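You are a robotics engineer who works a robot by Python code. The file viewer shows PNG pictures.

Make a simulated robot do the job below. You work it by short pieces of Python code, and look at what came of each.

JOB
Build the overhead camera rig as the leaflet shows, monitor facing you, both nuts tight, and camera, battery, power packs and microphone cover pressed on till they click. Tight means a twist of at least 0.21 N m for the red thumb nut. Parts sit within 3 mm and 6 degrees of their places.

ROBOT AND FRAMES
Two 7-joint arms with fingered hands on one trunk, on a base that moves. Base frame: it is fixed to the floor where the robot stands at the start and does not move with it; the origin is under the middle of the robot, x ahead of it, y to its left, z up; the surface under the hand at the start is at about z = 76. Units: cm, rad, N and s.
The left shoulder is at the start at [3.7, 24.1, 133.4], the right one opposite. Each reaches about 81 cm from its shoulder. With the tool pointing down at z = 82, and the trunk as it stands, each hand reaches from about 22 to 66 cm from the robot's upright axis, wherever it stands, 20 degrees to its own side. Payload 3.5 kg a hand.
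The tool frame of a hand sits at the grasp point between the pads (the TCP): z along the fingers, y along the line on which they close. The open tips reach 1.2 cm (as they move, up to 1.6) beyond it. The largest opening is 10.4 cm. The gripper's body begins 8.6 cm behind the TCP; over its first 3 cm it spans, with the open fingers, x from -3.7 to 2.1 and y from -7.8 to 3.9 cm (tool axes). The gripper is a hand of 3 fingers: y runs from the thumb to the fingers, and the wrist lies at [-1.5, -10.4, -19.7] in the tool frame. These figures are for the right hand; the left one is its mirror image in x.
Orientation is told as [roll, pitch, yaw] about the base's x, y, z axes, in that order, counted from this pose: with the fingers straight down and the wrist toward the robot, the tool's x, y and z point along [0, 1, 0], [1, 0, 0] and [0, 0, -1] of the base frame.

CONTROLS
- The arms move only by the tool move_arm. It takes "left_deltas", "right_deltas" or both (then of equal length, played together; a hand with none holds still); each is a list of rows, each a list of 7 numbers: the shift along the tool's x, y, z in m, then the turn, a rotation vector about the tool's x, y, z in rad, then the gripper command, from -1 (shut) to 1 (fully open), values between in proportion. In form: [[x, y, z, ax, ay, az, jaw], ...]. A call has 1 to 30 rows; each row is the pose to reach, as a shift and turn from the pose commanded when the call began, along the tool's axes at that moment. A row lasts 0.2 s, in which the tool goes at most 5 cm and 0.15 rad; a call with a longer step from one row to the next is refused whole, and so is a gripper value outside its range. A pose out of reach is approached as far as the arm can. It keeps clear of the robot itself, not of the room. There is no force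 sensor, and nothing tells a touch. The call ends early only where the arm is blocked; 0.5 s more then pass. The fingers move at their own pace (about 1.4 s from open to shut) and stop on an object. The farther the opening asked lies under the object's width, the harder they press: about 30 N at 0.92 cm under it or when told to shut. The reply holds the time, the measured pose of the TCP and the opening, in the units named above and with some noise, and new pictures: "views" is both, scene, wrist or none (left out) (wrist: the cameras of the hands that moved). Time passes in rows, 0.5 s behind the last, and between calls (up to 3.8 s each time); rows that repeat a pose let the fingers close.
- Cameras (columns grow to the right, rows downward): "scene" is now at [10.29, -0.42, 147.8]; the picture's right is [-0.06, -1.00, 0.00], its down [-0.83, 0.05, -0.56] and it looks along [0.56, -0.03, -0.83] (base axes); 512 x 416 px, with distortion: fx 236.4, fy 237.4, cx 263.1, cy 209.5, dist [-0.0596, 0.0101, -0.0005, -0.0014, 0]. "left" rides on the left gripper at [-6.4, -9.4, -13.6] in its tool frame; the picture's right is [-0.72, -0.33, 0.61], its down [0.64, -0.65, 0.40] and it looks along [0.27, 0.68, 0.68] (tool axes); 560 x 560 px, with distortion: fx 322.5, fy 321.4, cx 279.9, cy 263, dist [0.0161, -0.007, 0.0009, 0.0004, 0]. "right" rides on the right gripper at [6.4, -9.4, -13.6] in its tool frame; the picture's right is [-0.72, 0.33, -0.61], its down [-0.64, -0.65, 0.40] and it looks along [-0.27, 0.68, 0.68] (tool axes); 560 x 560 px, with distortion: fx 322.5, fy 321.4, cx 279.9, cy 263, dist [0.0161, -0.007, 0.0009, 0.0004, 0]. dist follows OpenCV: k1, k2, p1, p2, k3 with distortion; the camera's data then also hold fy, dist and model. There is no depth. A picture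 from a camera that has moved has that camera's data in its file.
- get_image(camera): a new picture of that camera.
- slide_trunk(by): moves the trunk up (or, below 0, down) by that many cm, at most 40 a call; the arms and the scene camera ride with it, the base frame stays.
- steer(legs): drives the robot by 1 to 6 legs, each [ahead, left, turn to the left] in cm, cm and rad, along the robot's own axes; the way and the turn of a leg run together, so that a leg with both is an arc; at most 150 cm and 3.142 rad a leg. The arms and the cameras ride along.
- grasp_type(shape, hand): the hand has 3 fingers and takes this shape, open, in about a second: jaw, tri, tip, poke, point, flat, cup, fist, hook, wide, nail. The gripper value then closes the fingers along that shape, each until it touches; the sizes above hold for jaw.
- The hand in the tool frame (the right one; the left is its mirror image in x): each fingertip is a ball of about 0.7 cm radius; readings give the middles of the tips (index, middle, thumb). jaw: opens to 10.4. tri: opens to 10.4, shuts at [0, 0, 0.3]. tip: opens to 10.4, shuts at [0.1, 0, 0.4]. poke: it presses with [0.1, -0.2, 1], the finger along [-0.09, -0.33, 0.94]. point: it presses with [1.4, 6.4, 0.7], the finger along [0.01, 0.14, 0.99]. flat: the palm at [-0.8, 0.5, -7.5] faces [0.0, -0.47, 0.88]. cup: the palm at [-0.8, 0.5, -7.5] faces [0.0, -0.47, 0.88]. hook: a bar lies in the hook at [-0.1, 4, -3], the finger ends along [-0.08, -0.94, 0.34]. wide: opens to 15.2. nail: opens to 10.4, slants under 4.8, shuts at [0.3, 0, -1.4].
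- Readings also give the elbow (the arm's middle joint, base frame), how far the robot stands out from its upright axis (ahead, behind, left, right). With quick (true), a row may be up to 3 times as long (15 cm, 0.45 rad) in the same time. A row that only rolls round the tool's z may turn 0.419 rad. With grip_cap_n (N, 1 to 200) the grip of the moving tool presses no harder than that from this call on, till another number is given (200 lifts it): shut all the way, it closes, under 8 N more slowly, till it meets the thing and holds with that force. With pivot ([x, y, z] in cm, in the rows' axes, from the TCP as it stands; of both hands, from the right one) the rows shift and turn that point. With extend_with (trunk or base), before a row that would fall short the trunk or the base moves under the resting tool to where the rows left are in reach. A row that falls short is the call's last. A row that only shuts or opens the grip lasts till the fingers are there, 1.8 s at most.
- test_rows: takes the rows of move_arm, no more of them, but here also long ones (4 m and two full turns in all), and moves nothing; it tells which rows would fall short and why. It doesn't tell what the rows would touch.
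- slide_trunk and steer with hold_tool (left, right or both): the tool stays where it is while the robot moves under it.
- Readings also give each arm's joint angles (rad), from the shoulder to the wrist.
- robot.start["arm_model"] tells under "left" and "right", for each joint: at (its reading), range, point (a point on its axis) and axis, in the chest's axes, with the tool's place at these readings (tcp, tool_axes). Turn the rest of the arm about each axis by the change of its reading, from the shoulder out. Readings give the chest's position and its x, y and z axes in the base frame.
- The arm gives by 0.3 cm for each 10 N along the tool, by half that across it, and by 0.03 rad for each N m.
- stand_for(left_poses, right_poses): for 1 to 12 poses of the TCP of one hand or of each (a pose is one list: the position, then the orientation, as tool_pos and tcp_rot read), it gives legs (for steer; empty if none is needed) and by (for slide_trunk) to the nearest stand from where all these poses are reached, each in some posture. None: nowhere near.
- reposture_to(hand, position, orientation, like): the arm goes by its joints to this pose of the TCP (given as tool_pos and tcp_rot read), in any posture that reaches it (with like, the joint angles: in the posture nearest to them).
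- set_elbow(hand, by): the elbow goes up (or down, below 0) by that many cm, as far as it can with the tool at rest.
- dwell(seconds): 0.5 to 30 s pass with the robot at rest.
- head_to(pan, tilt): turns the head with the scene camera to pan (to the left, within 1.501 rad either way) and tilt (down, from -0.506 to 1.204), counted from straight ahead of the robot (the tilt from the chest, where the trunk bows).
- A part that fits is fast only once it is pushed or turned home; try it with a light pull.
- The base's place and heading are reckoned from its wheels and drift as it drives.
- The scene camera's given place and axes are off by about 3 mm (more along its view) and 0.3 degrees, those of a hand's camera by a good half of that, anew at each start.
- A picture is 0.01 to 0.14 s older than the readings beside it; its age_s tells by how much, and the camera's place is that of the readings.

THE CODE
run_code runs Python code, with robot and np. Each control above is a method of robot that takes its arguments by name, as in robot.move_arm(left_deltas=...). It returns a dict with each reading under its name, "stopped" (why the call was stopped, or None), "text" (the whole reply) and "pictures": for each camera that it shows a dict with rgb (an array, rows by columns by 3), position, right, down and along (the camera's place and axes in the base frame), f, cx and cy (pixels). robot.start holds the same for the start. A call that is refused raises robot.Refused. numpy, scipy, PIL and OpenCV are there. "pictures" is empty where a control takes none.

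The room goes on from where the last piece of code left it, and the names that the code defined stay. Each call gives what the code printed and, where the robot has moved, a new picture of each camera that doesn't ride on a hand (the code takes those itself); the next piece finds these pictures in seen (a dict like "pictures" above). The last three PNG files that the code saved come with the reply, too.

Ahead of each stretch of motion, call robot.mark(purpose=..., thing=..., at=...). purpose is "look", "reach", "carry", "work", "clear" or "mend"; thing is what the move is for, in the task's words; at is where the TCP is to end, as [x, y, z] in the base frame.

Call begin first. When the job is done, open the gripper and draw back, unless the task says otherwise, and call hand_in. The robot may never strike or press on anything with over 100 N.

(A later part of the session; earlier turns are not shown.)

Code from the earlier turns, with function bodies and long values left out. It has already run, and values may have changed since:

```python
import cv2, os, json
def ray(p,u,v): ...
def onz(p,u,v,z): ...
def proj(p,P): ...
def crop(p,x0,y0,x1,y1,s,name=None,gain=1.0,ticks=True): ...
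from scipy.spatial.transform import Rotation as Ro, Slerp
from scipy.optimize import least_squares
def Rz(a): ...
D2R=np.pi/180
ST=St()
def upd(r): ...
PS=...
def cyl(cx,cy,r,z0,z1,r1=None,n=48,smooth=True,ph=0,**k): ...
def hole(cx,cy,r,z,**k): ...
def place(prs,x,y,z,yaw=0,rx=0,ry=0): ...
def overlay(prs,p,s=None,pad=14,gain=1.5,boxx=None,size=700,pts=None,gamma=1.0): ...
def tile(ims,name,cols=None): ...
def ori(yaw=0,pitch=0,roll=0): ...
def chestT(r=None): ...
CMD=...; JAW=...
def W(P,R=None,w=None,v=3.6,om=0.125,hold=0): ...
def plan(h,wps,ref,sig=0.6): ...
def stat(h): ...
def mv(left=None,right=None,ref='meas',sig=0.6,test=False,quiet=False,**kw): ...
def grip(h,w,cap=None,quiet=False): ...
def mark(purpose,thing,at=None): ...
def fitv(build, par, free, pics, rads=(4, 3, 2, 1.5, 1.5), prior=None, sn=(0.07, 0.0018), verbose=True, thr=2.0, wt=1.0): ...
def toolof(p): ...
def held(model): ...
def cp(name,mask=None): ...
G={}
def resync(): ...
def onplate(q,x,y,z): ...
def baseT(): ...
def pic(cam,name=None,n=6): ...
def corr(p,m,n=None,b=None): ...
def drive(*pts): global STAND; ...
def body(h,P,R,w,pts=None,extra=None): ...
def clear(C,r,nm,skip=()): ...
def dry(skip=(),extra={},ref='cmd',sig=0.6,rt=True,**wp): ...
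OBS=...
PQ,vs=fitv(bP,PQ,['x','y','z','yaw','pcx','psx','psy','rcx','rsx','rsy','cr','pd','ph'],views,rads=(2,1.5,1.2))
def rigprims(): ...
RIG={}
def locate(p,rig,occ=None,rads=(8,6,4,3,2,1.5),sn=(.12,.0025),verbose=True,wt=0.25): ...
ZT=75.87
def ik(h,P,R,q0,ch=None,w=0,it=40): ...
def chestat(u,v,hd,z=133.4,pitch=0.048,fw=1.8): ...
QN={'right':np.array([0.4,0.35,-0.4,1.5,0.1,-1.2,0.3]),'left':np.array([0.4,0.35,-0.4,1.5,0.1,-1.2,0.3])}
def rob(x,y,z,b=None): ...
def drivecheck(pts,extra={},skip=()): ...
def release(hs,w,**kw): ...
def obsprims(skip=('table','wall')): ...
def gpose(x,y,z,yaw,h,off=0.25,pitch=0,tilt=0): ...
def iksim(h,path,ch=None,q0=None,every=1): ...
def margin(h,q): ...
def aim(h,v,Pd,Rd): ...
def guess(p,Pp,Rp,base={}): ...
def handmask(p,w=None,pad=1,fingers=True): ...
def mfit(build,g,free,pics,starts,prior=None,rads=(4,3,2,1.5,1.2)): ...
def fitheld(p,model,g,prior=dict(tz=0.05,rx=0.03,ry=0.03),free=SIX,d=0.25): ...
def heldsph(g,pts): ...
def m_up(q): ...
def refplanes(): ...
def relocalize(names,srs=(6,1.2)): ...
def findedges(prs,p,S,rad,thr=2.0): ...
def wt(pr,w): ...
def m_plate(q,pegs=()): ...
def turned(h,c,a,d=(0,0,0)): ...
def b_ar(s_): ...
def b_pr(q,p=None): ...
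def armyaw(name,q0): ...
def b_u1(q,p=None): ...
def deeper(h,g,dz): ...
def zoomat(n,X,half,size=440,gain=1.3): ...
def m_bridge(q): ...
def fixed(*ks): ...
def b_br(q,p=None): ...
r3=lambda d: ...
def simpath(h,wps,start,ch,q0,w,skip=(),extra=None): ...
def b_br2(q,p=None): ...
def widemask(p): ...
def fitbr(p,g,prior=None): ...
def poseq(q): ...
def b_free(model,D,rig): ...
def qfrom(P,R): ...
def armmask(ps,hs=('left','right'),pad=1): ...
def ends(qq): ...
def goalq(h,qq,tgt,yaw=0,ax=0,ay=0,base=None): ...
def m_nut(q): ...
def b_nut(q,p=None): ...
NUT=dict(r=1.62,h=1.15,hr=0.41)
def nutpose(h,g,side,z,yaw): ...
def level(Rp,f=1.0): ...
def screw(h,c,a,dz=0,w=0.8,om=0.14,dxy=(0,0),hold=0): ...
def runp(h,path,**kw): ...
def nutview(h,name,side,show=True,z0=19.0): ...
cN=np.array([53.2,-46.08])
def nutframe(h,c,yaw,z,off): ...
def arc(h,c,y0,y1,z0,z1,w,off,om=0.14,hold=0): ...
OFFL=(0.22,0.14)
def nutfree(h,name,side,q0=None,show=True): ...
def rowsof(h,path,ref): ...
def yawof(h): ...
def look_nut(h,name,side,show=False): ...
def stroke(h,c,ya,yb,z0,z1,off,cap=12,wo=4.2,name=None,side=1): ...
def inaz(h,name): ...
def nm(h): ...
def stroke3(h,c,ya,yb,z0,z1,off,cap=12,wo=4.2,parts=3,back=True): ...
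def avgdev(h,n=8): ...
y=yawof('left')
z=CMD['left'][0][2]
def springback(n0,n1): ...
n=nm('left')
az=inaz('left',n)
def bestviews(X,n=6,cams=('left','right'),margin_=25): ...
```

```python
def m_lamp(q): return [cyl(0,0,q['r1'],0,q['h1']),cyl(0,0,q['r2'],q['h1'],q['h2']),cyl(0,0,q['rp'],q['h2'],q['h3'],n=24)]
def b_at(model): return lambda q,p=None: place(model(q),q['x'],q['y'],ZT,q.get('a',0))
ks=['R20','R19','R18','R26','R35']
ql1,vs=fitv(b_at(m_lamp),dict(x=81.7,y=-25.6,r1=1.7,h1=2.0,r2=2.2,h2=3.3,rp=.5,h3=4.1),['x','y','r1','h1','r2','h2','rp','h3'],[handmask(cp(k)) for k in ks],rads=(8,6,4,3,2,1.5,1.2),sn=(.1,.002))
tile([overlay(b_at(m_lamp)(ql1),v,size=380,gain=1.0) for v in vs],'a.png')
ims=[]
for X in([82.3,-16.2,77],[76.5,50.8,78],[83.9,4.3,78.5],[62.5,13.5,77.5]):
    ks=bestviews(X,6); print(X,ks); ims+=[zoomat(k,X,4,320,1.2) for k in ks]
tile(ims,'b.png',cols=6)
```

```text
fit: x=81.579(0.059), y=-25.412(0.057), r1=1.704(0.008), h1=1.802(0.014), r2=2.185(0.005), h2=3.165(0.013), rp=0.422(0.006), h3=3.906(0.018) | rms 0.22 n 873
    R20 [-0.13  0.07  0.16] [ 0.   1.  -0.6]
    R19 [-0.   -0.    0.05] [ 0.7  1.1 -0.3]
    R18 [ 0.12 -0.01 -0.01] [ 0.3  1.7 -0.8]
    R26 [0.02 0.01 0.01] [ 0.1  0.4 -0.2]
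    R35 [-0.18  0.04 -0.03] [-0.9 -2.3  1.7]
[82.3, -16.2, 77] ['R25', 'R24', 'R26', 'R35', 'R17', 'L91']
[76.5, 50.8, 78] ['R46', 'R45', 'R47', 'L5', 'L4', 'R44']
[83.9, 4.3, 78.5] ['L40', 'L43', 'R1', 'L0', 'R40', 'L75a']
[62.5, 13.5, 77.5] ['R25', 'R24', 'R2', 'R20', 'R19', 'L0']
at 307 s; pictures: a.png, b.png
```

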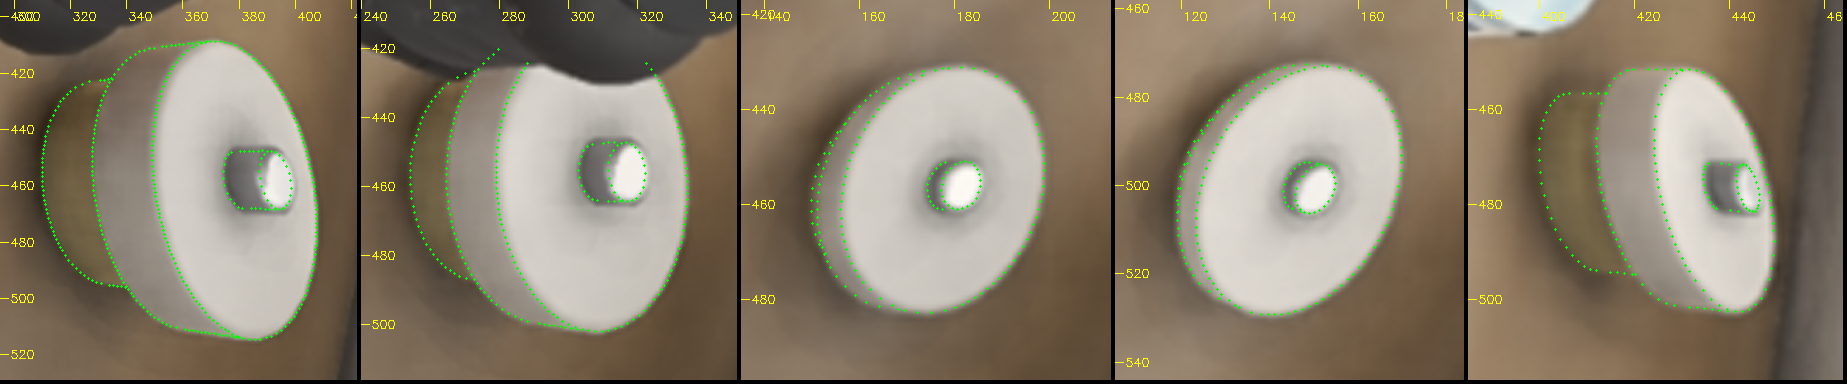

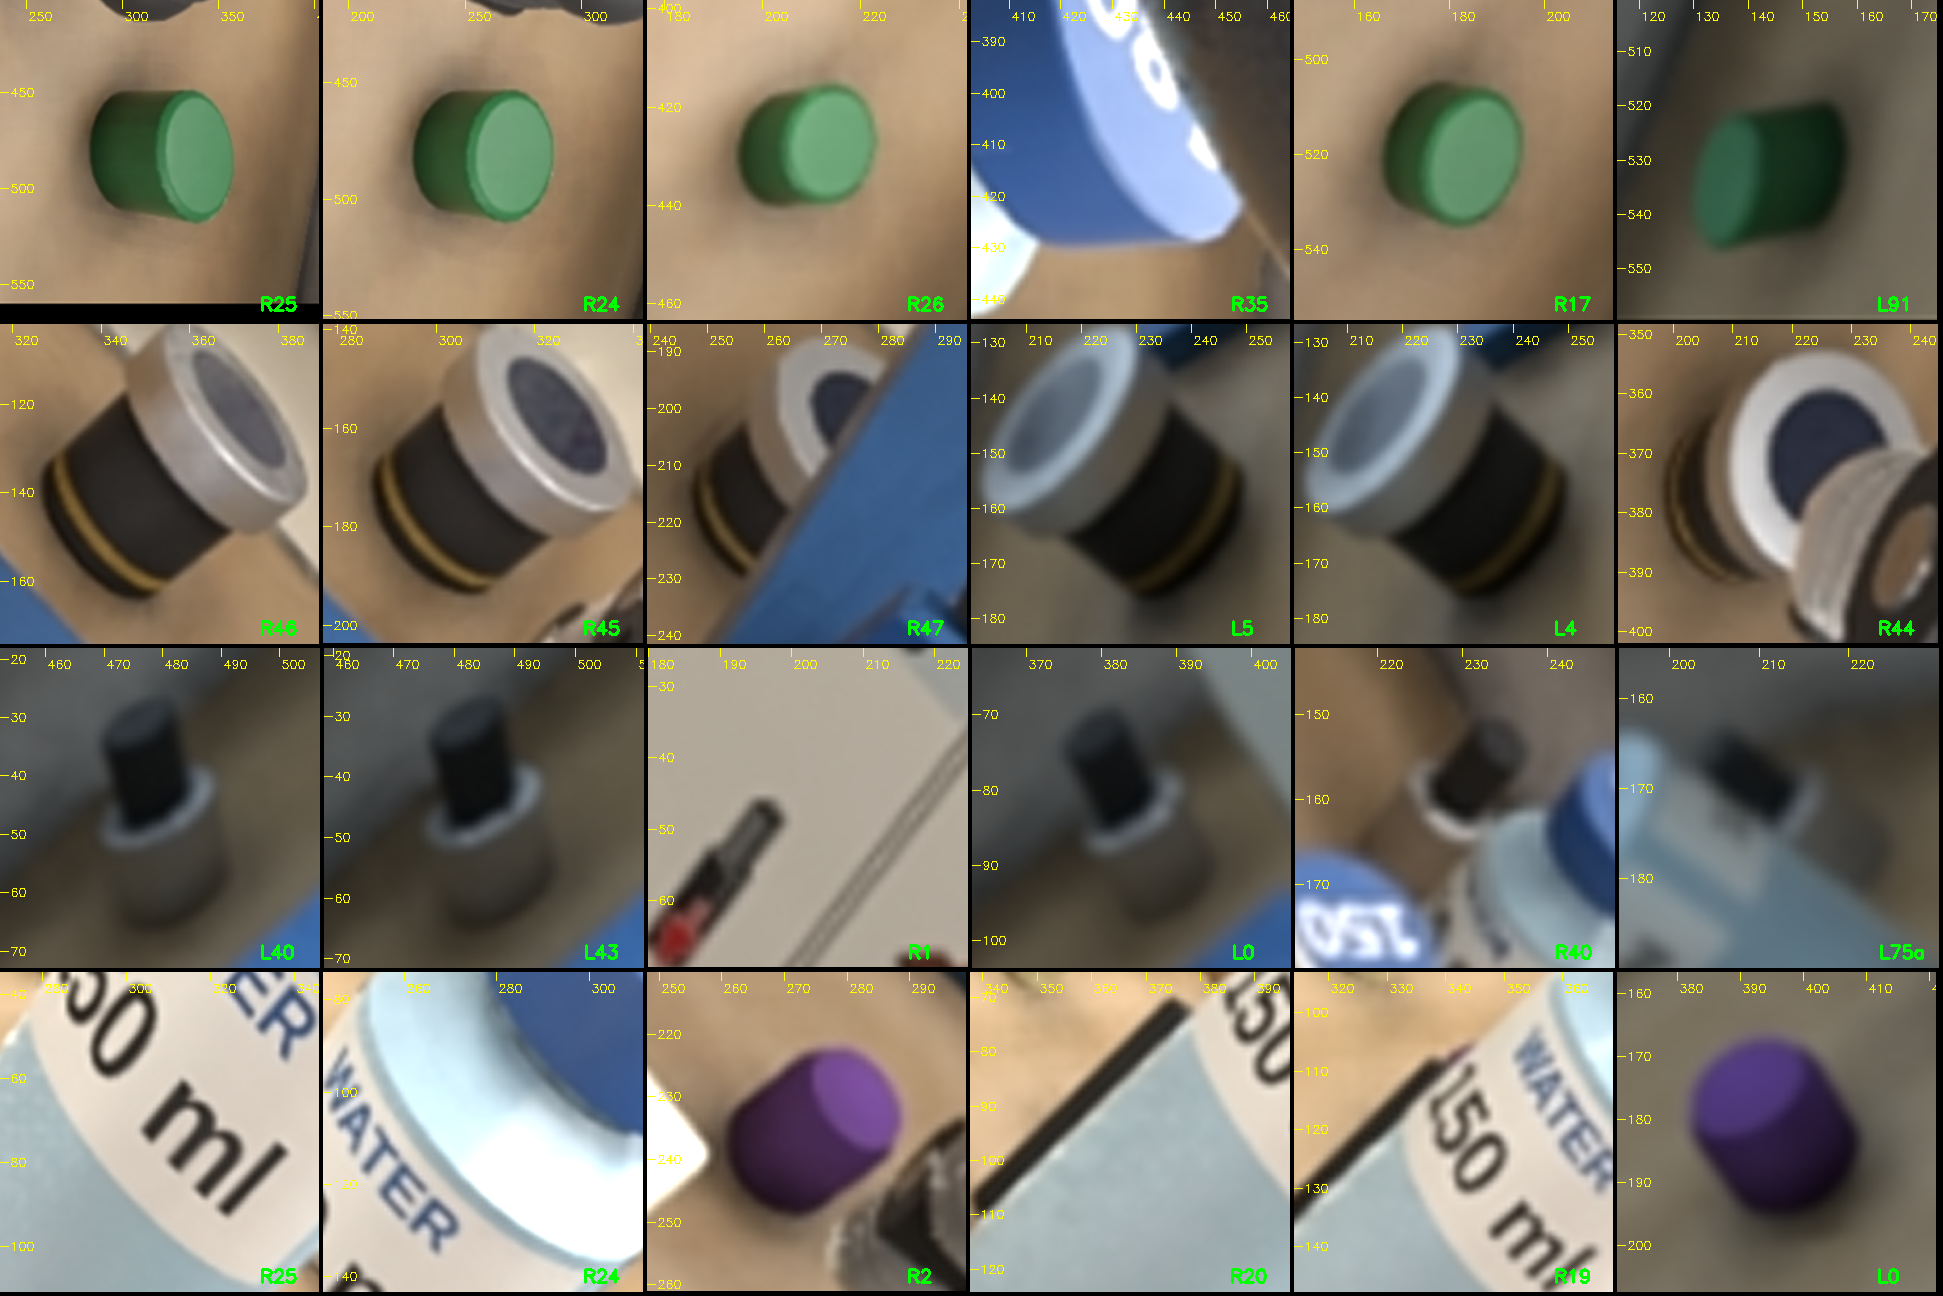

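```python
LAMP=dict(r1=1.70,h1=1.8,r2=2.19,h2=3.17,rp=0.45,h3=3.9)
def m_pk(q): return [cyl(0,0,q['r'],0,q['h']-0.12,use='bv'),cyl(0,0,q['r'],q['h']-0.12,q['h'],q['r']-0.12)]
qp1,vs=fitv(b_at(m_pk),dict(x=82.3,y=-16.2,r=1.15,h=2.3),['x','y','r','h'],[handmask(cp(k)) for k in ['R25','R24','R26','R17']],rads=(8,6,4,3,2,1.5,1.2),sn=(.1,.002))
ims=[overlay(b_at(m_pk)(qp1),v,size=380,gain=1.0) for v in vs[:2]]
def m_lens(q): return [cyl(0,0,q['r1'],0,q['h1']),cyl(0,0,q['r2'],q['h1'],q['h2']),hole(0,0,q['rg'],q['h2'])]
qle,vs=fitv(b_at(m_lens),dict(x=76.5,y=50.8,r1=2.2,h1=3.4,r2=2.6,h2=4.7,rg=1.7),['x','y','r1','h1','r2','h2','rg'],[cp('R46'),cp('R45'),cp('L5'),handmask(cp('R44'))],rads=(8,6,4,3,2,1.5,1.2),sn=(.1,.002))
ims+=[overlay(b_at(m_lens)(qle),v,size=380,gain=1.0) for v in vs[:3]]
tile(ims,'a.png')
def scan(h,x,y,z,w,skip,yaws=range(-135,136,15),off=0.15,dzs=(0,3,6,10)):
    out=[]
    for yaw in yaws:
        Pg,Rg=gpose(x,y,z,yaw*D2R,h,off=off); worst=(9,'')
        for dz in dzs:
            c=clear(*body(h,Pg+[0,0,dz],Rg,w),tuple(skip)+('table',)); k=min(c,key=lambda k:c[k][0])
            if c[k][0]<worst[0]: worst=(c[k][0],k+'/'+c[k][1])
        out.append('%d:%.1f %s'%(yaw,*worst))
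    print(h,' | '.join(out))
scan('left',55.6,19.2,ZT+3.1,5.6,['lamp2']); scan('right',55.6,19.2,ZT+3.1,5.6,['lamp2'])
scan('right',42.3,29.6,ZT+1.2,4.2,['nut2']); scan('left',42.3,29.6,ZT+1.2,4.2,['nut2'])
```

```text
fit: x=82.135(0.066), y=-16.052(0.063), r=1.287(0.004), h=2.584(0.012) | rms 0.24 n 579
    R25 [ 0.   -0.06 -0.08] [ 0.1  0.7 -0.3]
    R24 [ 0.02 -0.04 -0.03] [ 0.4  0.8 -0.2]
    R26 [ 0.02  0.05 -0.  ] [-0.9  0.4 -0.4]
    R17 [-0.    0.02  0.06] [ 0.3  0.5 -0.4]
fit: x=76.482(0.071), y=50.890(0.078), r1=2.147(0.010), h1=3.258(0.018), r2=2.623(0.009), h2=4.490(0.016), rg=1.657(0.011) | rms 0.20 n 638
    R46 [-0.04  0.09  0.08] [-0.7  0.4  0.2]
    R45 [-0.11  0.11  0.01] [-1.5 -1.2 -0.4]
    L5 [ 0.06  0.11 -0.05] [-1.9  1.4 -0. ]
    R44 [-0.03  0.05  0.05] [-0.3 -0.1  0. ]
left -135:1.4 f400/finger | -120:2.4 f400/finger | -105:3.3 f400/finger | -90:3.0 f400/thumb | -75:2.1 f400/thumb | -60:1.1 f400/thumb | -45:0.4 f400/thumb | -30:0.0 f400/thumb | -15:-0.1 f400/thumb | 0:0.1 f400/thumb | 15:-1.8 leaflet/cam | 30:-1.9 leaflet/cam | 45:-1.5 leaflet/cam | 60:-3.0 leaflet/wrist | 75:-5.1 leaflet/wrist | 90:-4.3 leaflet/wrist | 105:-1.7 leaflet/wrist | 120:0.2 f400/finger | 135:-0.8 f400/finger
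right -135:1.0 f400/finger | -120:2.0 f400/finger | -105:2.5 f400/back | -90:2.4 f400/back | -75:2.0 f400/back | -60:1.6 f400/back | -45:0.8 f400/thumb | -30:0.3 f400/thumb | -15:-0.1 f400/thumb | 0:-0.1 f400/thumb | 15:0.2 f400/thumb | 30:-0.4 leaflet/wrist | 45:-3.0 leaflet/wrist | 60:-5.1 leaflet/wrist | 75:-4.3 leaflet/wrist | 90:-1.9 leaflet/cam | 105:-2.5 leaflet/cam | 120:-0.8 leaflet/cam | 135:0.1 f400/finger
right -135:0.7 f400/finger | -120:-0.1 f400/finger | -105:-0.4 f400/finger | -90:-0.5 f400/finger | -75:-1.3 f400/finger | -60:-0.8 f400/finger | -45:-0.0 f400/finger | -30:1.0 f400/finger | -15:1.4 f400/back | 0:1.4 f400/back | 15:0.9 f400/back | 30:0.3 f400/back | 45:-0.3 f400/back | 60:-0.5 f400/back | 75:-0.5 f400/back | 90:-0.6 f400/thumb | 105:-0.4 f400/thumb | 120:0.1 f400/thumb | 135:0.9 f400/thumb
left -135:0.3 f400/finger | -120:-0.5 f400/finger | -105:-1.3 f400/finger | -90:-0.9 f400/finger | -75:-0.3 f400/finger | -60:0.1 f400/finger | -45:0.7 f400/finger | -30:1.5 f400/finger | -15:2.3 f400/finger | 0:2.7 f400/back | 15:2.5 f400/back | 30:1.8 f400/thumb | 45:0.9 f400/thumb | 60:0.1 f400/thumb | 75:-0.6 f400/thumb | 90:-0.5 f400/thumb | 105:-0.5 f400/back | 120:-0.3 f400/back | 135:-0.0 f400/back
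at 307 s; pictures: a.png
```

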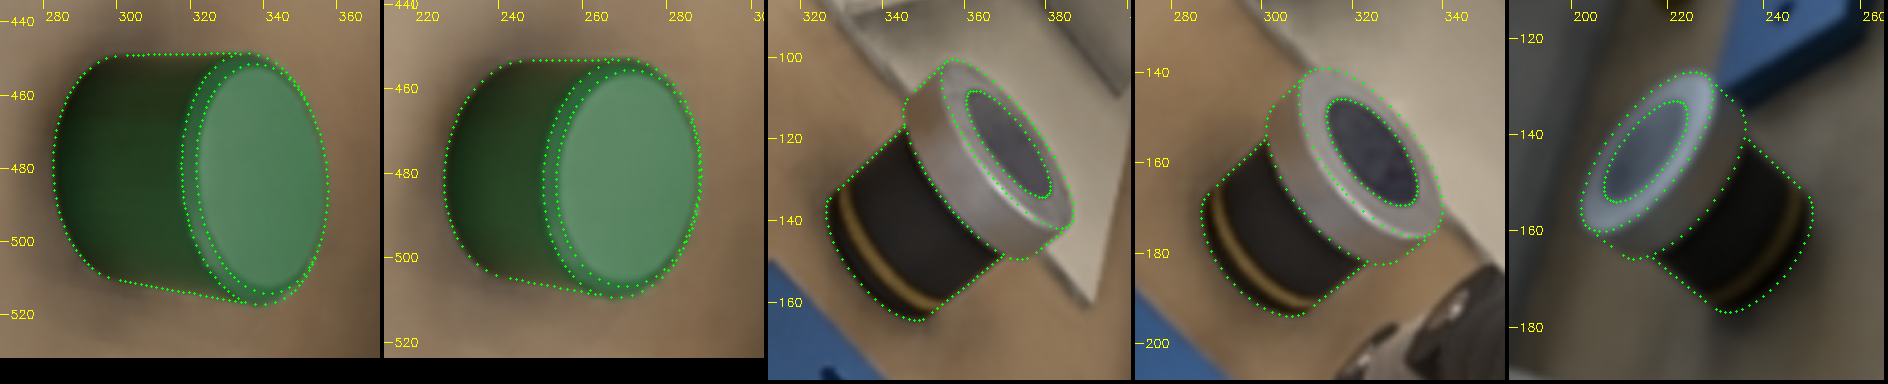

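```python
PK=dict(r=1.29,h=2.58); LENS=dict(r1=2.16,h1=3.27,r2=2.62,h2=4.5,rg=1.66)
qL0=np.array([0.087,0.309,-0.311,2.433,0.061,-1.761,0.449]); qR0=np.array([0.087,0.309,-0.311,2.433,0.061,-1.761,0.449])
for u,v,hd,z in[(11,25,-10,135),(11,28,0,135),(11,32,-10,135),(11,35,-20,135),(11,22,0,135)]:
    bb=np.array([u,v,hd*D2R]); ch=chestat(*bb,z); print(u,v,hd,z); dz=z-133.4
    Pg,Rg=gpose(55.6,19.2,ZT+3.1,-95*D2R,'left')
    simpath('left',[(Pg+[0,2,14],Rg),(Pg,Rg)],(rob(37,19,102+dz,bb),ori(bb[2])),ch,qL0,5.6,skip=('lamp2','table'))
    Pg,Rg=gpose(42.3,29.6,ZT+1.2,-8*D2R,'right')
    simpath('right',[(Pg+[-2,0,16],Rg),(Pg,Rg)],(rob(30,-19,100+dz,bb),ori(bb[2])),ch,qR0,4.2,skip=('nut2','table'))
S=onplate(PQ,0,-18.5,19.5)
for u,v,hd,z in[(10,-64,0,135),(12,-70,10,135),(12,-60,15,135),(12,-60,15,143),(12,-66,0,143)]:
    bb=np.array([u,v,hd*D2R]); ch=chestat(*bb,z); print(u,v,hd,z)
    q,_=ik('right',S,ori(bb[2]+0.3),QN['right'],ch)
    for sg in(1,-1):
        qq_=q; y=bb[2]+0.3
        while True:
            q2_,e=ik('right',S,ori(y+sg*0.1),qq_,ch)
            if e>0.05 or margin('right',q2_)[0]<0.08 or q2_[3]<0.6: break
            qq_=q2_; y+=sg*0.1
        print('   to %.0f'%(y/D2R),qq_)
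```

```text
11 25 -10 135
  q [ 0.63  0.02 -0.7   0.73  1.08 -0.96 -1.35] err 0.01 marg 0.12 j4 maxdq 0.21 f400 3.2(thumb), cover 4.1(finger), leaflet 4.8(finger), f300 5.4(thumb)
  q [ 0.12 -0.22 -1.05  1.1  -0.69 -1.06  1.28] err 1.53 marg 0.01 j4 maxdq 0.15 f400 1.5(back), tray 5.3(thumb), pk2 6.1(finger), leaflet 6.9(finger)
11 28 0 135
  q [ 0.87 -0.35 -1.27  0.08  1.78 -0.83 -1.69] err 4.03 marg 0.04 j4 maxdq 0.51 f400 3.2(thumb), cover 4.1(finger), leaflet 4.8(finger), f300 5.4(thumb)
  q [ 0.02 -0.07 -0.9   1.34 -0.7  -1.11  1.27] err 1.27 marg 0.01 j4 maxdq 0.13 f400 1.5(back), tray 5.3(thumb), leaflet 5.8(finger), pk2 6.1(finger)
11 32 -10 135
  q [ 0.88 -0.3  -0.79  0.08  1.34 -0.77 -1.62] err 0.89 marg 0.04 j4 maxdq 0.53 f400 3.2(thumb), cover 4.1(finger), leaflet 4.8(finger), f300 5.4(thumb)
  q [ 0.03 -0.05 -0.93  1.35 -0.63 -1.03  1.12] err 1.28 marg 0.01 j4 maxdq 0.13 f400 1.5(back), tray 5.3(thumb), pk2 6.1(finger), leaflet 8.1(finger)
11 35 -20 135
  q [ 0.67 -0.05 -0.67  0.61  1.02 -0.84 -1.23] err 0.01 marg 0.13 j4 maxdq 0.25 f400 3.2(thumb), cover 4.1(finger), leaflet 4.8(finger), f300 5.4(thumb)
  q [ 0.08 -0.06 -0.97  1.31 -0.55 -0.95  0.99] err 1.39 marg 0.01 j4 maxdq 0.14 f400 1.5(back), tray 5.3(thumb), pk2 6.1(finger), lamp2 9.0(finger)
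11 22 0 135
  q [ 0.82 -0.21 -0.71  0.25  1.19 -0.93 -1.67] err 0.26 marg 0.12 j4 maxdq 0.40 f400 3.2(thumb), cover 4.1(finger), leaflet 4.8(finger), f300 5.4(thumb)
  q [ 0.1  -0.24 -0.97  1.1  -0.74 -1.13  1.38] err 1.37 marg 0.01 j4 maxdq 0.15 f400 1.5(back), leaflet 5.1(finger), tray 5.3(thumb), pk2 6.1(finger)
10 -64 0 135
   to 149 [ 0.92  0.4  -0.86  1.11  1.41 -1.91 -2.03]
   to -69 [ 0.28 -0.14 -0.35  1.77 -0.75 -1.92  1.26]
12 -70 10 135
   to 165 [ 0.81  0.52 -0.87  1.4   1.46 -1.93 -1.97]
   to -53 [ 0.1  -0.09 -0.38  2.01 -0.76 -1.91  1.15]
12 -60 15 135
   to 158 [ 0.57  0.87 -0.64  1.55  1.55 -1.89 -2.03]
   to -59 [-0.03  0.11 -0.09  2.2  -0.58 -1.93  1.15]
12 -60 15 143
   to 216 [ 0.76  0.72 -1.14  1.44  1.17 -1.92 -2.83]
   to -117 [ 0.27 -0.32  0.35  1.61 -1.01 -1.91  1.8 ]
12 -66 0 143
   to 212 [ 1.01  0.19 -1.39  0.95  1.19 -1.9  -2.91]
   to -74 [ 0.16 -0.31 -0.22  1.55 -0.93 -1.66  1.44]
at 307 s; pictures: none, as the robot has not moved
```

```python
P0,R0=CMD['left']; Pl=rob(39,19,117); Rl=ori(baseT()[2]-25*D2R)
wl=[W(P0+[0,0,4],R0,4.8),W(P0+[-1,4,16],R0,5.6),W(Pl,Rl,5.6)]
dry(left=wl,skip=('nutL','rbridge','upL'))
qLa=iksim('left',plan('left',wl,CMD['left']))[-1][0]; qRa=np.array(ST.r['right_joint angles'])
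b=baseT(); PRr=Rz(-b[2])@(CMD['right'][0]-[b[0],b[1],0]); print(PRr)
for u,v,hd,z in[(12,35,-22,133),(12,38,-25,133)]:
    bb=np.array([u,v,hd*D2R]); ch=chestat(*bb,z,pitch=0.0,fw=0.5); dz=z-149
    Pg,Rg=gpose(55.6,19.2,ZT+3.1,-95*D2R,'left')
    simpath('left',[(Pg+[0,2,14],Rg),(Pg,Rg)],(rob(39,19,117+dz,bb),ori(bb[2]-25*D2R)),ch,qLa,5.6,skip=('lamp2','table'))
    Pg,Rg=gpose(42.3,29.6,ZT+1.2,-8*D2R,'right')
    for qs in (qRa,ik('right',rob(PRr[0],PRr[1],110+dz,bb),ori(bb[2]),np.array([-0.23,0.3,0.456,2.2,0.375,-1.485,0.09]),ch)[0]):
        qq_,path,out=simpath('right',[(np.array([34,15,95.]),Rg),(Pg+[-1,0,12],Rg),(Pg,Rg)],(rob(PRr[0],PRr[1],110+dz,bb),ori(bb[2])),ch,qs,4.2,skip=('nut2','table')); print('   elbow',out[-1][2][3])
```

```text
left n 11 end [ 54.45 -29.6  117.  ] rpy [  0.    0.  -39.4] ikerr 0.00 q [ 1.5   1.03 -1.96  2.25  0.62 -0.88  1.16] elb [ 44.   4. 146.] | 
arm-arm 31.2
every row is in reach
[ 37.13 -39.72 110.  ]
  q [ 0.99  0.16 -1.83  0.81  2.02 -0.44 -1.02] err 0.01 marg 0.20 j3 maxdq 0.50 f400 3.2(thumb), cover 4.1(finger), leaflet 4.8(finger), f300 5.4(thumb)
  q [ 0.22  0.04 -1.25  1.38 -0.37 -1.09  1.15] err 0.00 marg 0.08 j4 maxdq 0.11 f400 1.5(back), tray 5.3(thumb), pk2 6.1(finger), lamp2 9.0(finger)
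   elbow [ 12.84  10.39 103.68]
  q [-0.21 -0.29 -0.58  1.38 -0.68 -0.79  0.53] err 0.00 marg 0.08 j2 maxdq 0.11 f400 1.5(back), tray 5.3(thumb), pk2 6.1(finger), lamp2 9.0(finger)
   elbow [  5.93  22.55 104.69]
  q [ 0.99  0.12 -1.83  0.75  2.04 -0.43 -1.  ] err 0.01 marg 0.19 j3 maxdq 0.52 f400 3.2(thumb), cover 4.1(finger), leaflet 4.8(finger), f300 5.4(thumb)
  q [ 0.23  0.08 -1.23  1.41 -0.32 -1.05  1.08] err 0.00 marg 0.11 j4 maxdq 0.11 f400 1.5(back), tray 5.3(thumb), pk2 6.1(finger), lamp2 9.0(finger)
   elbow [ 11.39  11.95 103.76]
  q [-0.18 -0.25 -0.58  1.41 -0.57 -0.8   0.43] err 0.00 marg 0.11 j4 maxdq 0.11 f400 1.5(back), tray 5.3(thumb), pk2 6.1(finger), lamp2 9.0(finger)
   elbow [  5.34  24.37 104.17]
at 307 s; pictures: scene
```

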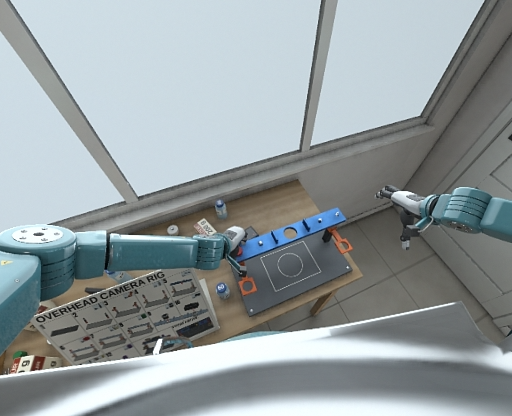

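```python
mark('clear','red thumb nut',Pl)
mv(left=wl,ref='cmd')
upd(robot.grasp_type(shape='jaw',hand='right')); JAW['right']=10.4
print(ST.r['right_fingertips'],ST.r['right_width'])
print(drivecheck([(12,35,-22*D2R)]))
bb=np.array([12,35,-22*D2R]); ch=chestat(*bb,133,pitch=0.0,fw=0.5); qLa=np.array(ST.r['left_joint angles'])
Pg,Rg=gpose(55.6,19.2,ZT+3.1,-95*D2R,'left')
qq_,path,out=simpath('left',[(Pg+[0,2,14],Rg),(Pg,Rg)],(rob(39,19,101,bb),ori(bb[2]-25*D2R)),ch,qLa,5.6,skip=('lamp2','table'))
for o in out[::2]: print(o[0],o[2][3].round(0))
```

```text
left t=309.5 [ 54.34 -29.57 117.12] rpy [ -0.11  -0.06 -39.76] dev [-0.11  0.02  0.12] drot(mrad) [-2.  1. -6.] w 5.42 elb [ 43.   4. 146.] q [ 1.52  1.03 -1.97  2.25  0.63 -0.88  1.16]
[[0.63, 5.8, 0.12], [-1.13, 6.14, 0.29], [-0.02, -5.96, 0.1]] 10.2
drive: max u 12.0 
13.757808690303271
  q [ 0.99  0.16 -1.83  0.81  2.02 -0.44 -1.02] err 0.01 marg 0.20 j3 maxdq 0.51 f400 3.2(thumb), cover 4.1(finger), leaflet 4.8(finger), f300 5.4(thumb)
[ 1.5   0.98 -2.    2.19  0.64 -0.8   1.08] [ 50.  71. 131.]
[ 1.51  0.85 -2.03  2.05  0.72 -0.65  0.92] [ 51.  68. 130.]
[ 1.54  0.69 -2.11  1.88  0.88 -0.48  0.72] [ 53.  63. 131.]
[ 1.62  0.47 -2.29  1.69  1.19 -0.24  0.43] [ 54.  57. 132.]
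[ 1.48  0.38 -2.15  1.46  1.85 -0.33 -0.42] [ 53.  54. 129.]
[ 1.3   0.32 -2.08  1.27  1.89 -0.33 -0.58] [ 52.  52. 124.]
[ 1.09  0.23 -1.93  1.    1.97 -0.39 -0.84] [ 49.  51. 118.]
[ 0.99  0.16 -1.83  0.81  2.02 -0.44 -1.02] [ 47.  49. 116.]
at 310 s; pictures: scene
```

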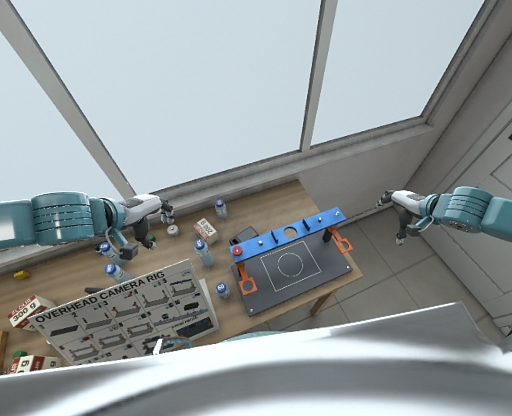

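```python
mark('reach','lamp',[55.6,19.2,ZT+3.1])
upd(robot.set_elbow(hand='left',by=-18)); stat('left')
drive((11.8,35,-22*D2R))
upd(robot.slide_trunk(by=-16)); resync(); print(chestT()[0])
upd(robot.head_to(pan=0.2,tilt=0.95))
pic('scene','S93'); pic('left','L93'); pic('right','R93')
relocalize(['S93','L93','R93']); resync()
print(baseT()); stat('left'); stat('right')
tile([overlay(obsprims(),cp(n),boxx=(0,0,560,560) if n[0]!='S' else (100,60,420,380),size=640,gain=1.1) for n in['S93','L93','R93']],'a.png')
```

```text
left t=312.4 [ 54.32 -29.56 117.11] rpy [ -0.17   0.   -39.76] dev [-0.13  0.04  0.11] drot(mrad) [-2.  2. -6.] w 5.42 elb [ 35.   2. 129.] q [ 0.35  0.78 -0.57  2.25  0.63 -1.35  0.46]
t 316.5 baseT [12.84 35.71] -0.4049 chest [ 12.84  35.14 148.92] out [45.9, 24.0, 51.5, 60.5]
  left T [ 55.72  37.25 117.17] rpyT(deg) [ -0.06   0.06 -48.12] w 5.42 elb [ 41.2   71.13 128.43] q [0.351, 0.78, -0.579, 2.244, 0.625, -1.353, 0.457]
  right T [ 31.28 -16.26 110.06] rpyT(deg) [  0.11   0.06 -23.09] w 9.79 elb [ -3.55 -15.88 142.7 ] q [0.047, 1.407, -0.62, 2.021, 0.555, -0.672, 0.983]
[ 14.35  34.69 133.07]
reloc [-0.44 -0.33  0.01] n [85  2 31] of 123 med 0.06
reloc [-0.01  0.02 -0.  ] n [88  2 31] of 121 med 0.05
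base [12.38 35.45 -0.4 ]
[12.38 35.45 -0.4 ]
left t=320.5 [ 55.28  37.41 101.19] rpy [ -0.17  -0.06 -47.58] dev [0. 0. 0.] drot(mrad) [0. 0. 0.] w 5.42 elb [ 41.  72. 112.] q [ 0.34  0.79 -0.55  2.3   0.61 -1.37  0.47]
right t=320.5 [ 31.4  -16.26  94.06] rpy [  0.11  -0.06 -22.54] dev [0. 0. 0.] drot(mrad) [0. 0. 0.] w 9.79 elb [ -3. -17. 128.] q [-0.08  1.45 -0.5   2.07  0.5  -0.65  1.05]
at 323 s; pictures: scene, a.png
```

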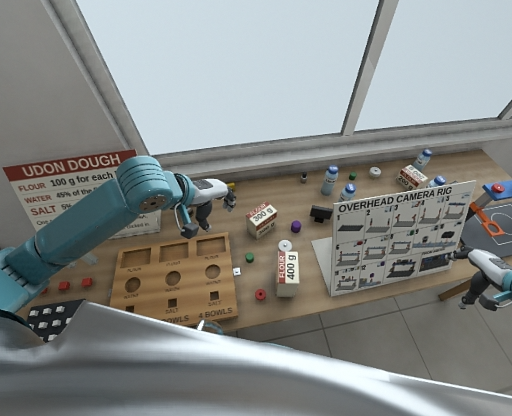

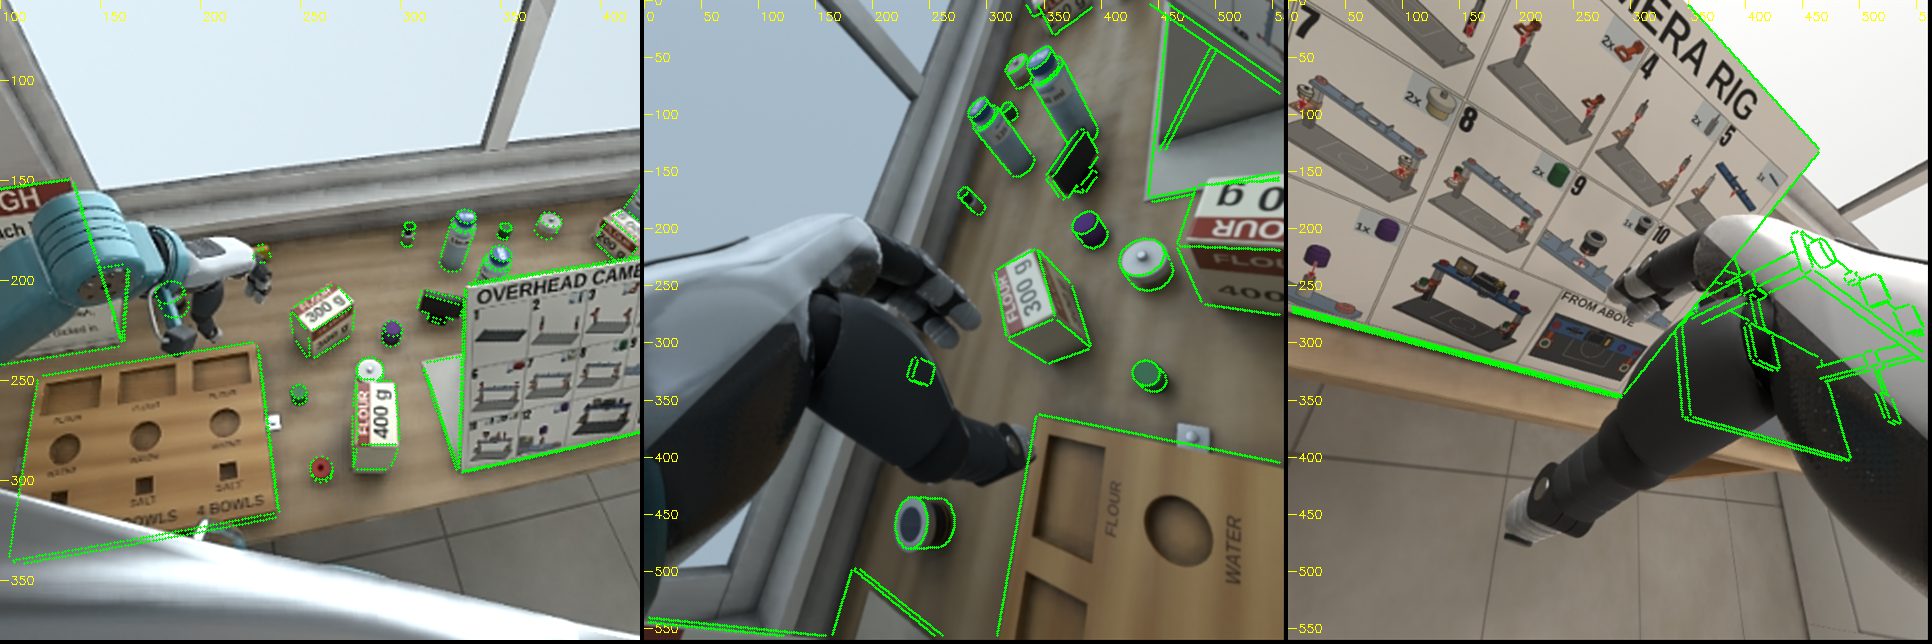

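```python
ql2=mfit(b_at(m_lamp),dict(LAMP,x=55.6,y=19.2),['x','y'],[handmask(cp('L93'))],[{},{'x':.3},{'x':-.3},{'y':.3},{'y':-.3}])
Pg,Rg=gpose(ql2['x'],ql2['y'],ZT+3.1,-95*D2R,'left',off=0.2)
wl=[W(Pg+[0.3,3,13],ori(-85*D2R),5.6),W(Pg+[0,0,4.5],Rg,5.6,v=2.5)]
dry(left=wl+[W(Pg,Rg,5.6)],skip=('lamp2',))
mv(left=wl,ref='cmd')
p=pic('left','L94'); handmask(p)
q=mfit(b_at(m_lamp),ql2,['x','y'],[p],[{},{'x':.3},{'x':-.3},{'y':.3},{'y':-.3}])
tile([overlay(b_at(m_lamp)(q),p,size=800,gain=1.2,pad=30),overlay(obsprims(),p,boxx=(0,0,560,560),size=900,gain=1.3)],'a.png')
```

```text
score 0.64 {'x': 55.493, 'y': 19.109}
left n 12 end [55.29 19.13 78.97] rpy [  0.   0. -95.] ikerr 0.00 q [ 0.66  0.15 -0.98  0.94  1.13 -0.79 -0.9 ] elb [ 43.  51. 109.] | table 1.9(finger@11), f400 3.2(thumb@11)
arm-arm 35.8
every row is in reach
left t=327.6 [55.33 19.17 83.4 ] rpy [ -0.11   0.34 -94.85] dev [ 0.04  0.04 -0.07] drot(mrad) [6. 1. 3.] w 5.42 elb [ 44.  53. 110.] q [ 0.67  0.23 -0.97  1.17  1.04 -0.9  -0.72]
score 0.56 {'x': 55.576, 'y': 19.194}
at 328 s; pictures: scene, a.png
```

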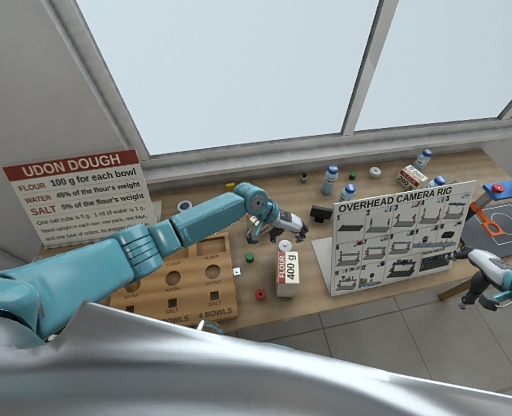

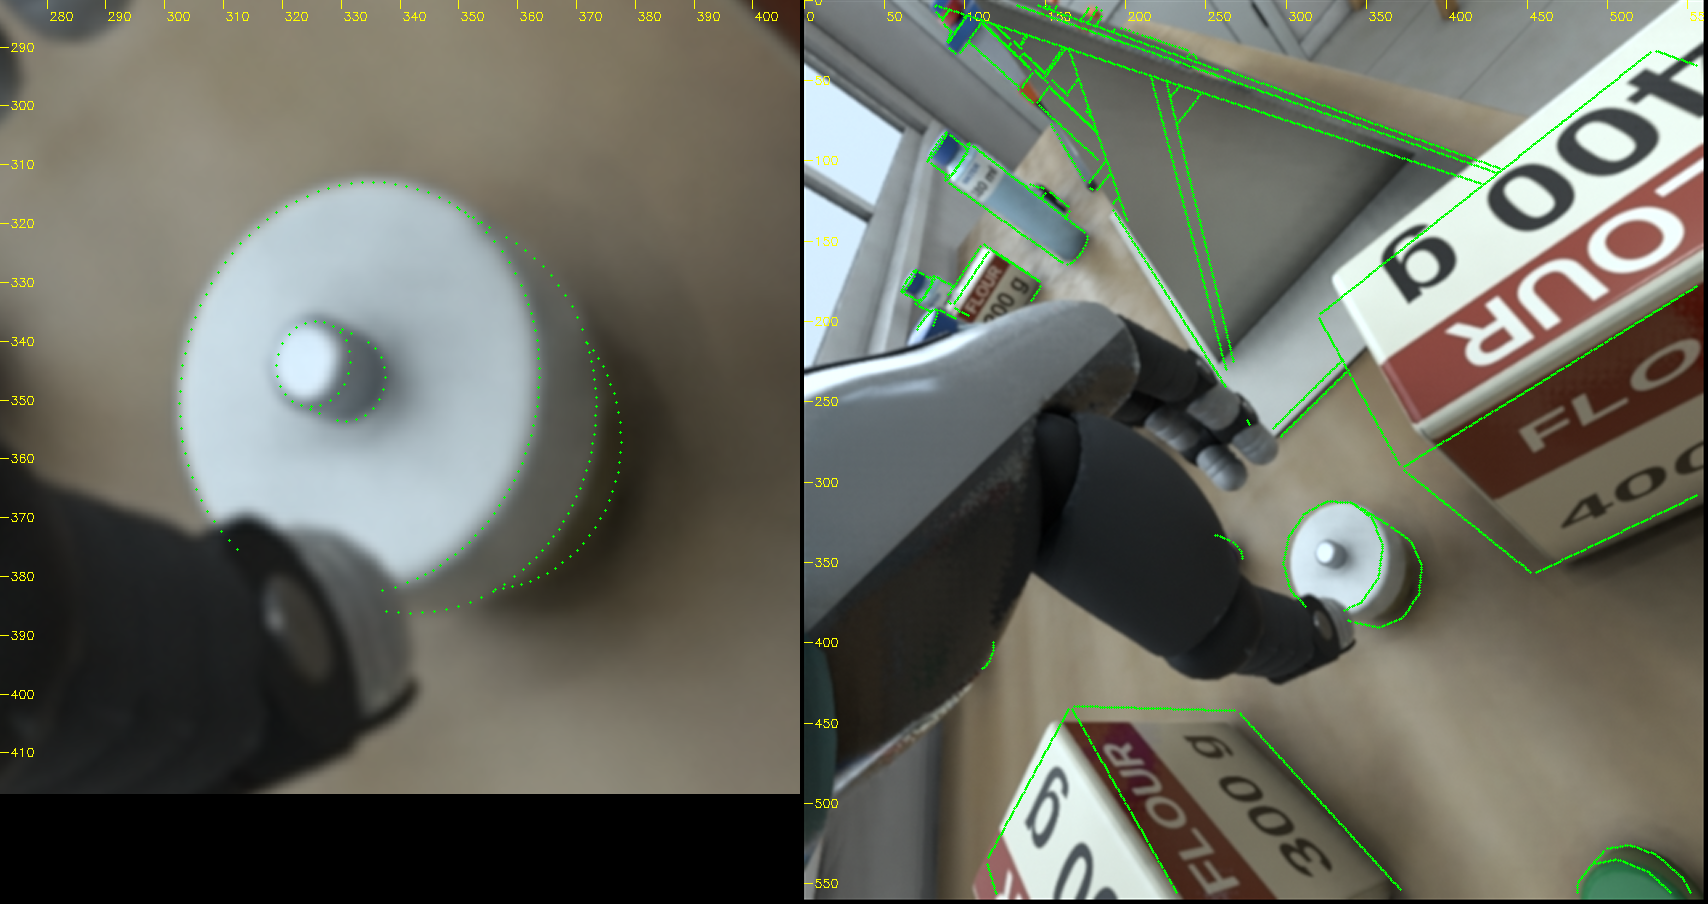

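```python
def pick(h,p,x,y,z,yaw,w,model,dims,cap=10,off=0.2,a=0.0,name=None,prior=dict(tz=.15,rx=.03,ry=.03),free=('tx','ty','tz','rx','ry'),dzc=0.0,v=2.2):
    Pd,Rd=gpose(x,y,z,yaw,h,off=off); Pa,Ra=aim(h,p,Pd,Rd); Pa[2]=Pd[2]+dzc; print('to',Pa)
    mv(**{h:[W(Pa,Ra,w,v=v)]},ref='cmd')
    grip(h,0.8,cap=cap)
    n=name or nm(h); p=pic(h,n)
    g=guess(p,[x,y,ZT],Rz(a),dims); g.update(tx=off if h=='left' else -off,ty=0.0); print('guess tz %.2f'%g['tz'])
    g=G[h]=fitheld(p,model,g,prior=prior,free=list(free))
    boxx=(160,250,330,420) if h=='right' else (230,250,400,420)
    tile([overlay(held(model)(g,p),p,boxx=boxx,size=800,gain=1.1 if h=='right' else 1.3)],h+'.png')
    return g,p
g,p=pick('left',p,q['x'],q['y'],ZT+3.05,-95*D2R,5.6,m_lamp,LAMP,name='L95',dzc=-0.05)
```

```text
to [55.28 19.05 78.87]
left t=331.5 [55.19 18.97 78.86] rpy [  0.34  -0.23 -94.79] dev [-0.1  -0.08 -0.01] drot(mrad) [ 0. -5.  7.] w 5.42 elb [ 43.  51. 109.] q [ 0.65  0.14 -0.96  0.94  1.11 -0.79 -0.91]
left t=332.9 [55.21 19.01 78.83] rpy [  0.34  -0.23 -94.79] dev [-0.07 -0.04 -0.04] drot(mrad) [ 0. -5.  7.] w 3.76 elb [ 42.  51. 109.] q [ 0.65  0.15 -0.96  0.94  1.12 -0.79 -0.91]
tips [[-0.63, 2.42, 0.48], [1.19, 2.49, 0.4], [0.01, -2.62, 0.33]]
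guess tz 2.94
score 0.58 {'tx': 0.091, 'ty': 0.064, 'tz': 2.773, 'rx': 0.011, 'ry': -0.029}
at 334 s; pictures: scene, left.png
```

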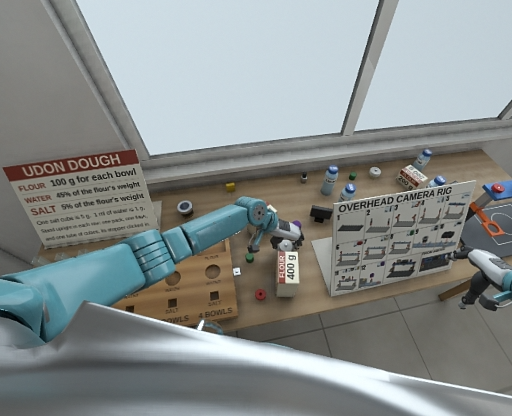

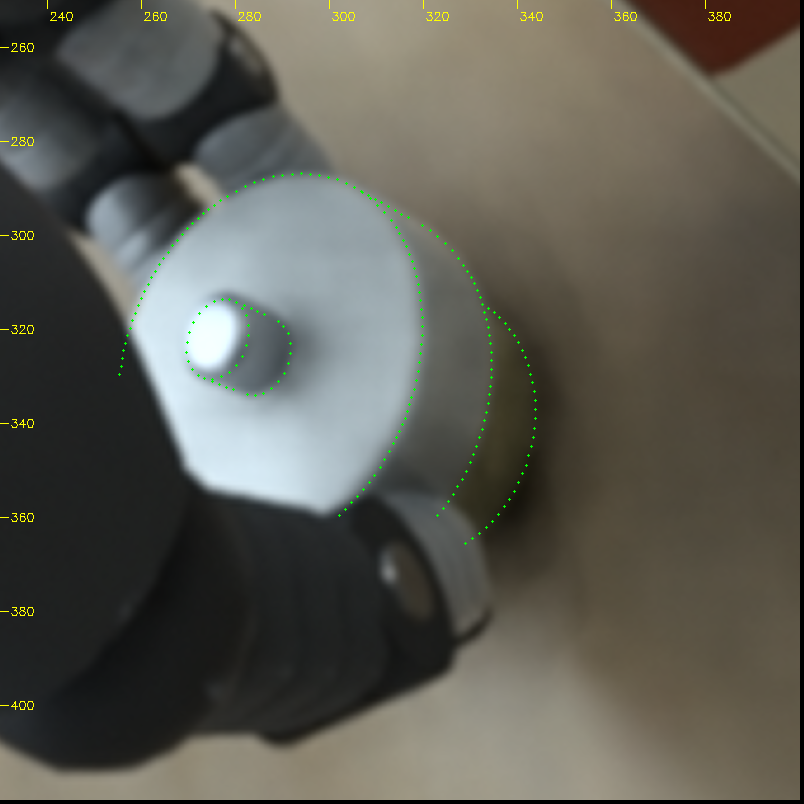

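```python
OBS.pop('lamp2',None)
LS=[(0,0,1.2,1.9),(0,0,2.5,2.3)]
EX={'left':heldsph(G['left'],LS)}
qn3=mfit(b_nut,dict(NUT,x=42.3,y=29.6,a=0),['x','y'],[cp('S93')],[{}])
P0,R0=CMD['left']; Pl=rob(39,21,102); Rl=ori(baseT()[2]-10*D2R)
wl=[W(P0+[0.2,0,3],R0,0.8,v=2),W(P0+[1,1,13],R0,0.8),W(Pl,Rl,0.8)]
Pg,Rg=gpose(42.3,29.6,ZT+1.2,-8*D2R,'right',off=0.15)
wr=[W([30,8,95],ori(-15*D2R),4.2,v=3),W(Pg+[-4,0.5,15],Rg,4.2,v=3),W(Pg+[0,0.3,5],Rg,4.2,v=2.5)]
dry(left=wl,right=wr,extra=EX,skip=('nut2','table'))
```

```text
score 0.81 {'x': 42.484, 'y': 29.754}
left n 15 end [ 56.46  39.81 102.  ] rpy [  0.    0.  -32.7] ikerr 0.01 q [ 0.33  0.81 -0.53  2.35  0.49 -1.48  0.72] elb [ 41.  72. 113.] | f400 3.2(thumb@0)
right n 23 end [42.32 30.05 82.07] rpy [ 0.  0. -8.] ikerr 1.00 q [ 0.29  0.09 -1.3   1.62 -0.32 -1.29  1.12] elb [ 14.   8. 104.] | f400 2.9(finger@22)
arm-arm 12.4
right hand would fall short: row 8, 9, 10, 12, 13, 14, 15, 16, 17, 18, 19, 20, 21, 22, 23 (row 8: joint 4 at its end (1 is at the shoulder); short by 0.7 cm and 0.0 rad; another posture of the arm reaches the last pose; with extend_with the robot looks for a place from which the rows are in reach)
at 336 s; pictures: scene
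```

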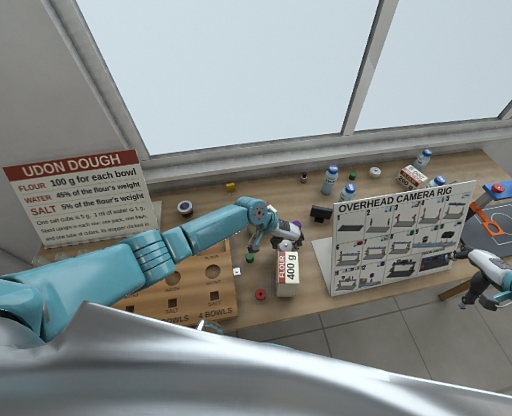

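```python
for mid,m2 in[([37,8,94],[-1,0.5,15]),([38,8,96],[0,0.5,16]),([36,10,91],[-2,0.5,13])]:
    wr=[W(mid,ori(-15*D2R),4.2,v=3),W(Pg+m2,Rg,4.2,v=3),W(Pg+[0,0.3,5],Rg,4.2,v=2.5)]
    dry(right=wr,skip=('nut2','table'))
    dry(right=wr+[W(Pg,Rg,4.2)],skip=('nut2','table'))
```

```text
right n 22 end [42.32 30.05 82.07] rpy [ 0.  0. -8.] ikerr 0.01 q [ 0.24  0.07 -1.24  1.62 -0.35 -1.27  1.06] elb [ 13.   9. 103.] | f400 2.9(finger@21)
arm-arm 0.3
right hand would fall short: row 16, 17, 18 (row 16: the arm would meet the robot's body; short by 3.2 cm and 0.017 rad; another posture of the arm reaches the last pose; with extend_with the robot looks for a place from which the rows are in reach)
right n 23 end [42.32 29.75 77.07] rpy [ 0.  0. -8.] ikerr 0.00 q [ 0.23  0.05 -1.25  1.42 -0.4  -1.11  1.15] elb [ 13.  10. 103.] | f400 1.4(back@22)
arm-arm 0.4
right hand would fall short: row 15, 16, 17, 18 (row 15: the arm would meet the robot's body; short by 1.0 cm and 0.0 rad; another posture of the arm reaches the last pose; with extend_with the robot looks for a place from which the rows are in reach)
right n 23 end [42.32 30.05 82.07] rpy [ 0.  0. -8.] ikerr 0.01 q [ 0.27  0.08 -1.27  1.62 -0.33 -1.28  1.1 ] elb [ 14.   9. 104.] | f400 2.9(finger@22)
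arm-arm -0.4
right hand would fall short: row 17 (row 17: the arm would meet the robot's body; short by 1.5 cm and 0.0 rad; another posture of the arm reaches the last pose; with extend_with the robot looks for a place from which the rows are in reach)
right n 24 end [42.32 29.75 77.07] rpy [ 0.  0. -8.] ikerr 0.00 q [ 0.26  0.06 -1.29  1.42 -0.38 -1.12  1.18] elb [ 14.  10. 104.] | f400 1.4(back@23)
arm-arm -0.1
right hand would fall short: row 17 (row 17: the arm would meet the robot's body; short by 2.3 cm and 0.017 rad; another posture of the arm reaches the last pose; with extend_with the robot looks for a place from which the rows are in reach)
right n 21 end [42.32 30.05 82.07] rpy [ 0.  0. -8.] ikerr 0.01 q [ 0.2   0.06 -1.19  1.62 -0.38 -1.25  1.02] elb [ 12.  10. 103.] | f400 1.9(finger@14)
arm-arm 1.3
right hand would fall short: row 15, 16, 17 (row 15: the arm would meet the robot's body; short by 1.4 cm and 0.0 rad; another posture of the arm reaches the last pose; with extend_with the robot looks for a place from which the rows are in reach)
right n 23 end [42.32 29.75 77.07] rpy [ 0.  0. -8.] ikerr 0.00 q [ 0.2   0.04 -1.2   1.42 -0.42 -1.09  1.1 ] elb [ 12.  11. 103.] | f400 1.4(back@22)
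arm-arm 1.3
right hand would fall short: row 16, 17, 18 (row 16: the arm would meet the robot's body; short by 3.0 cm and 0.017 rad; another posture of the arm reaches the last pose; with extend_with the robot looks for a place from which the rows are in reach)
at 339 s; pictures: scene
```

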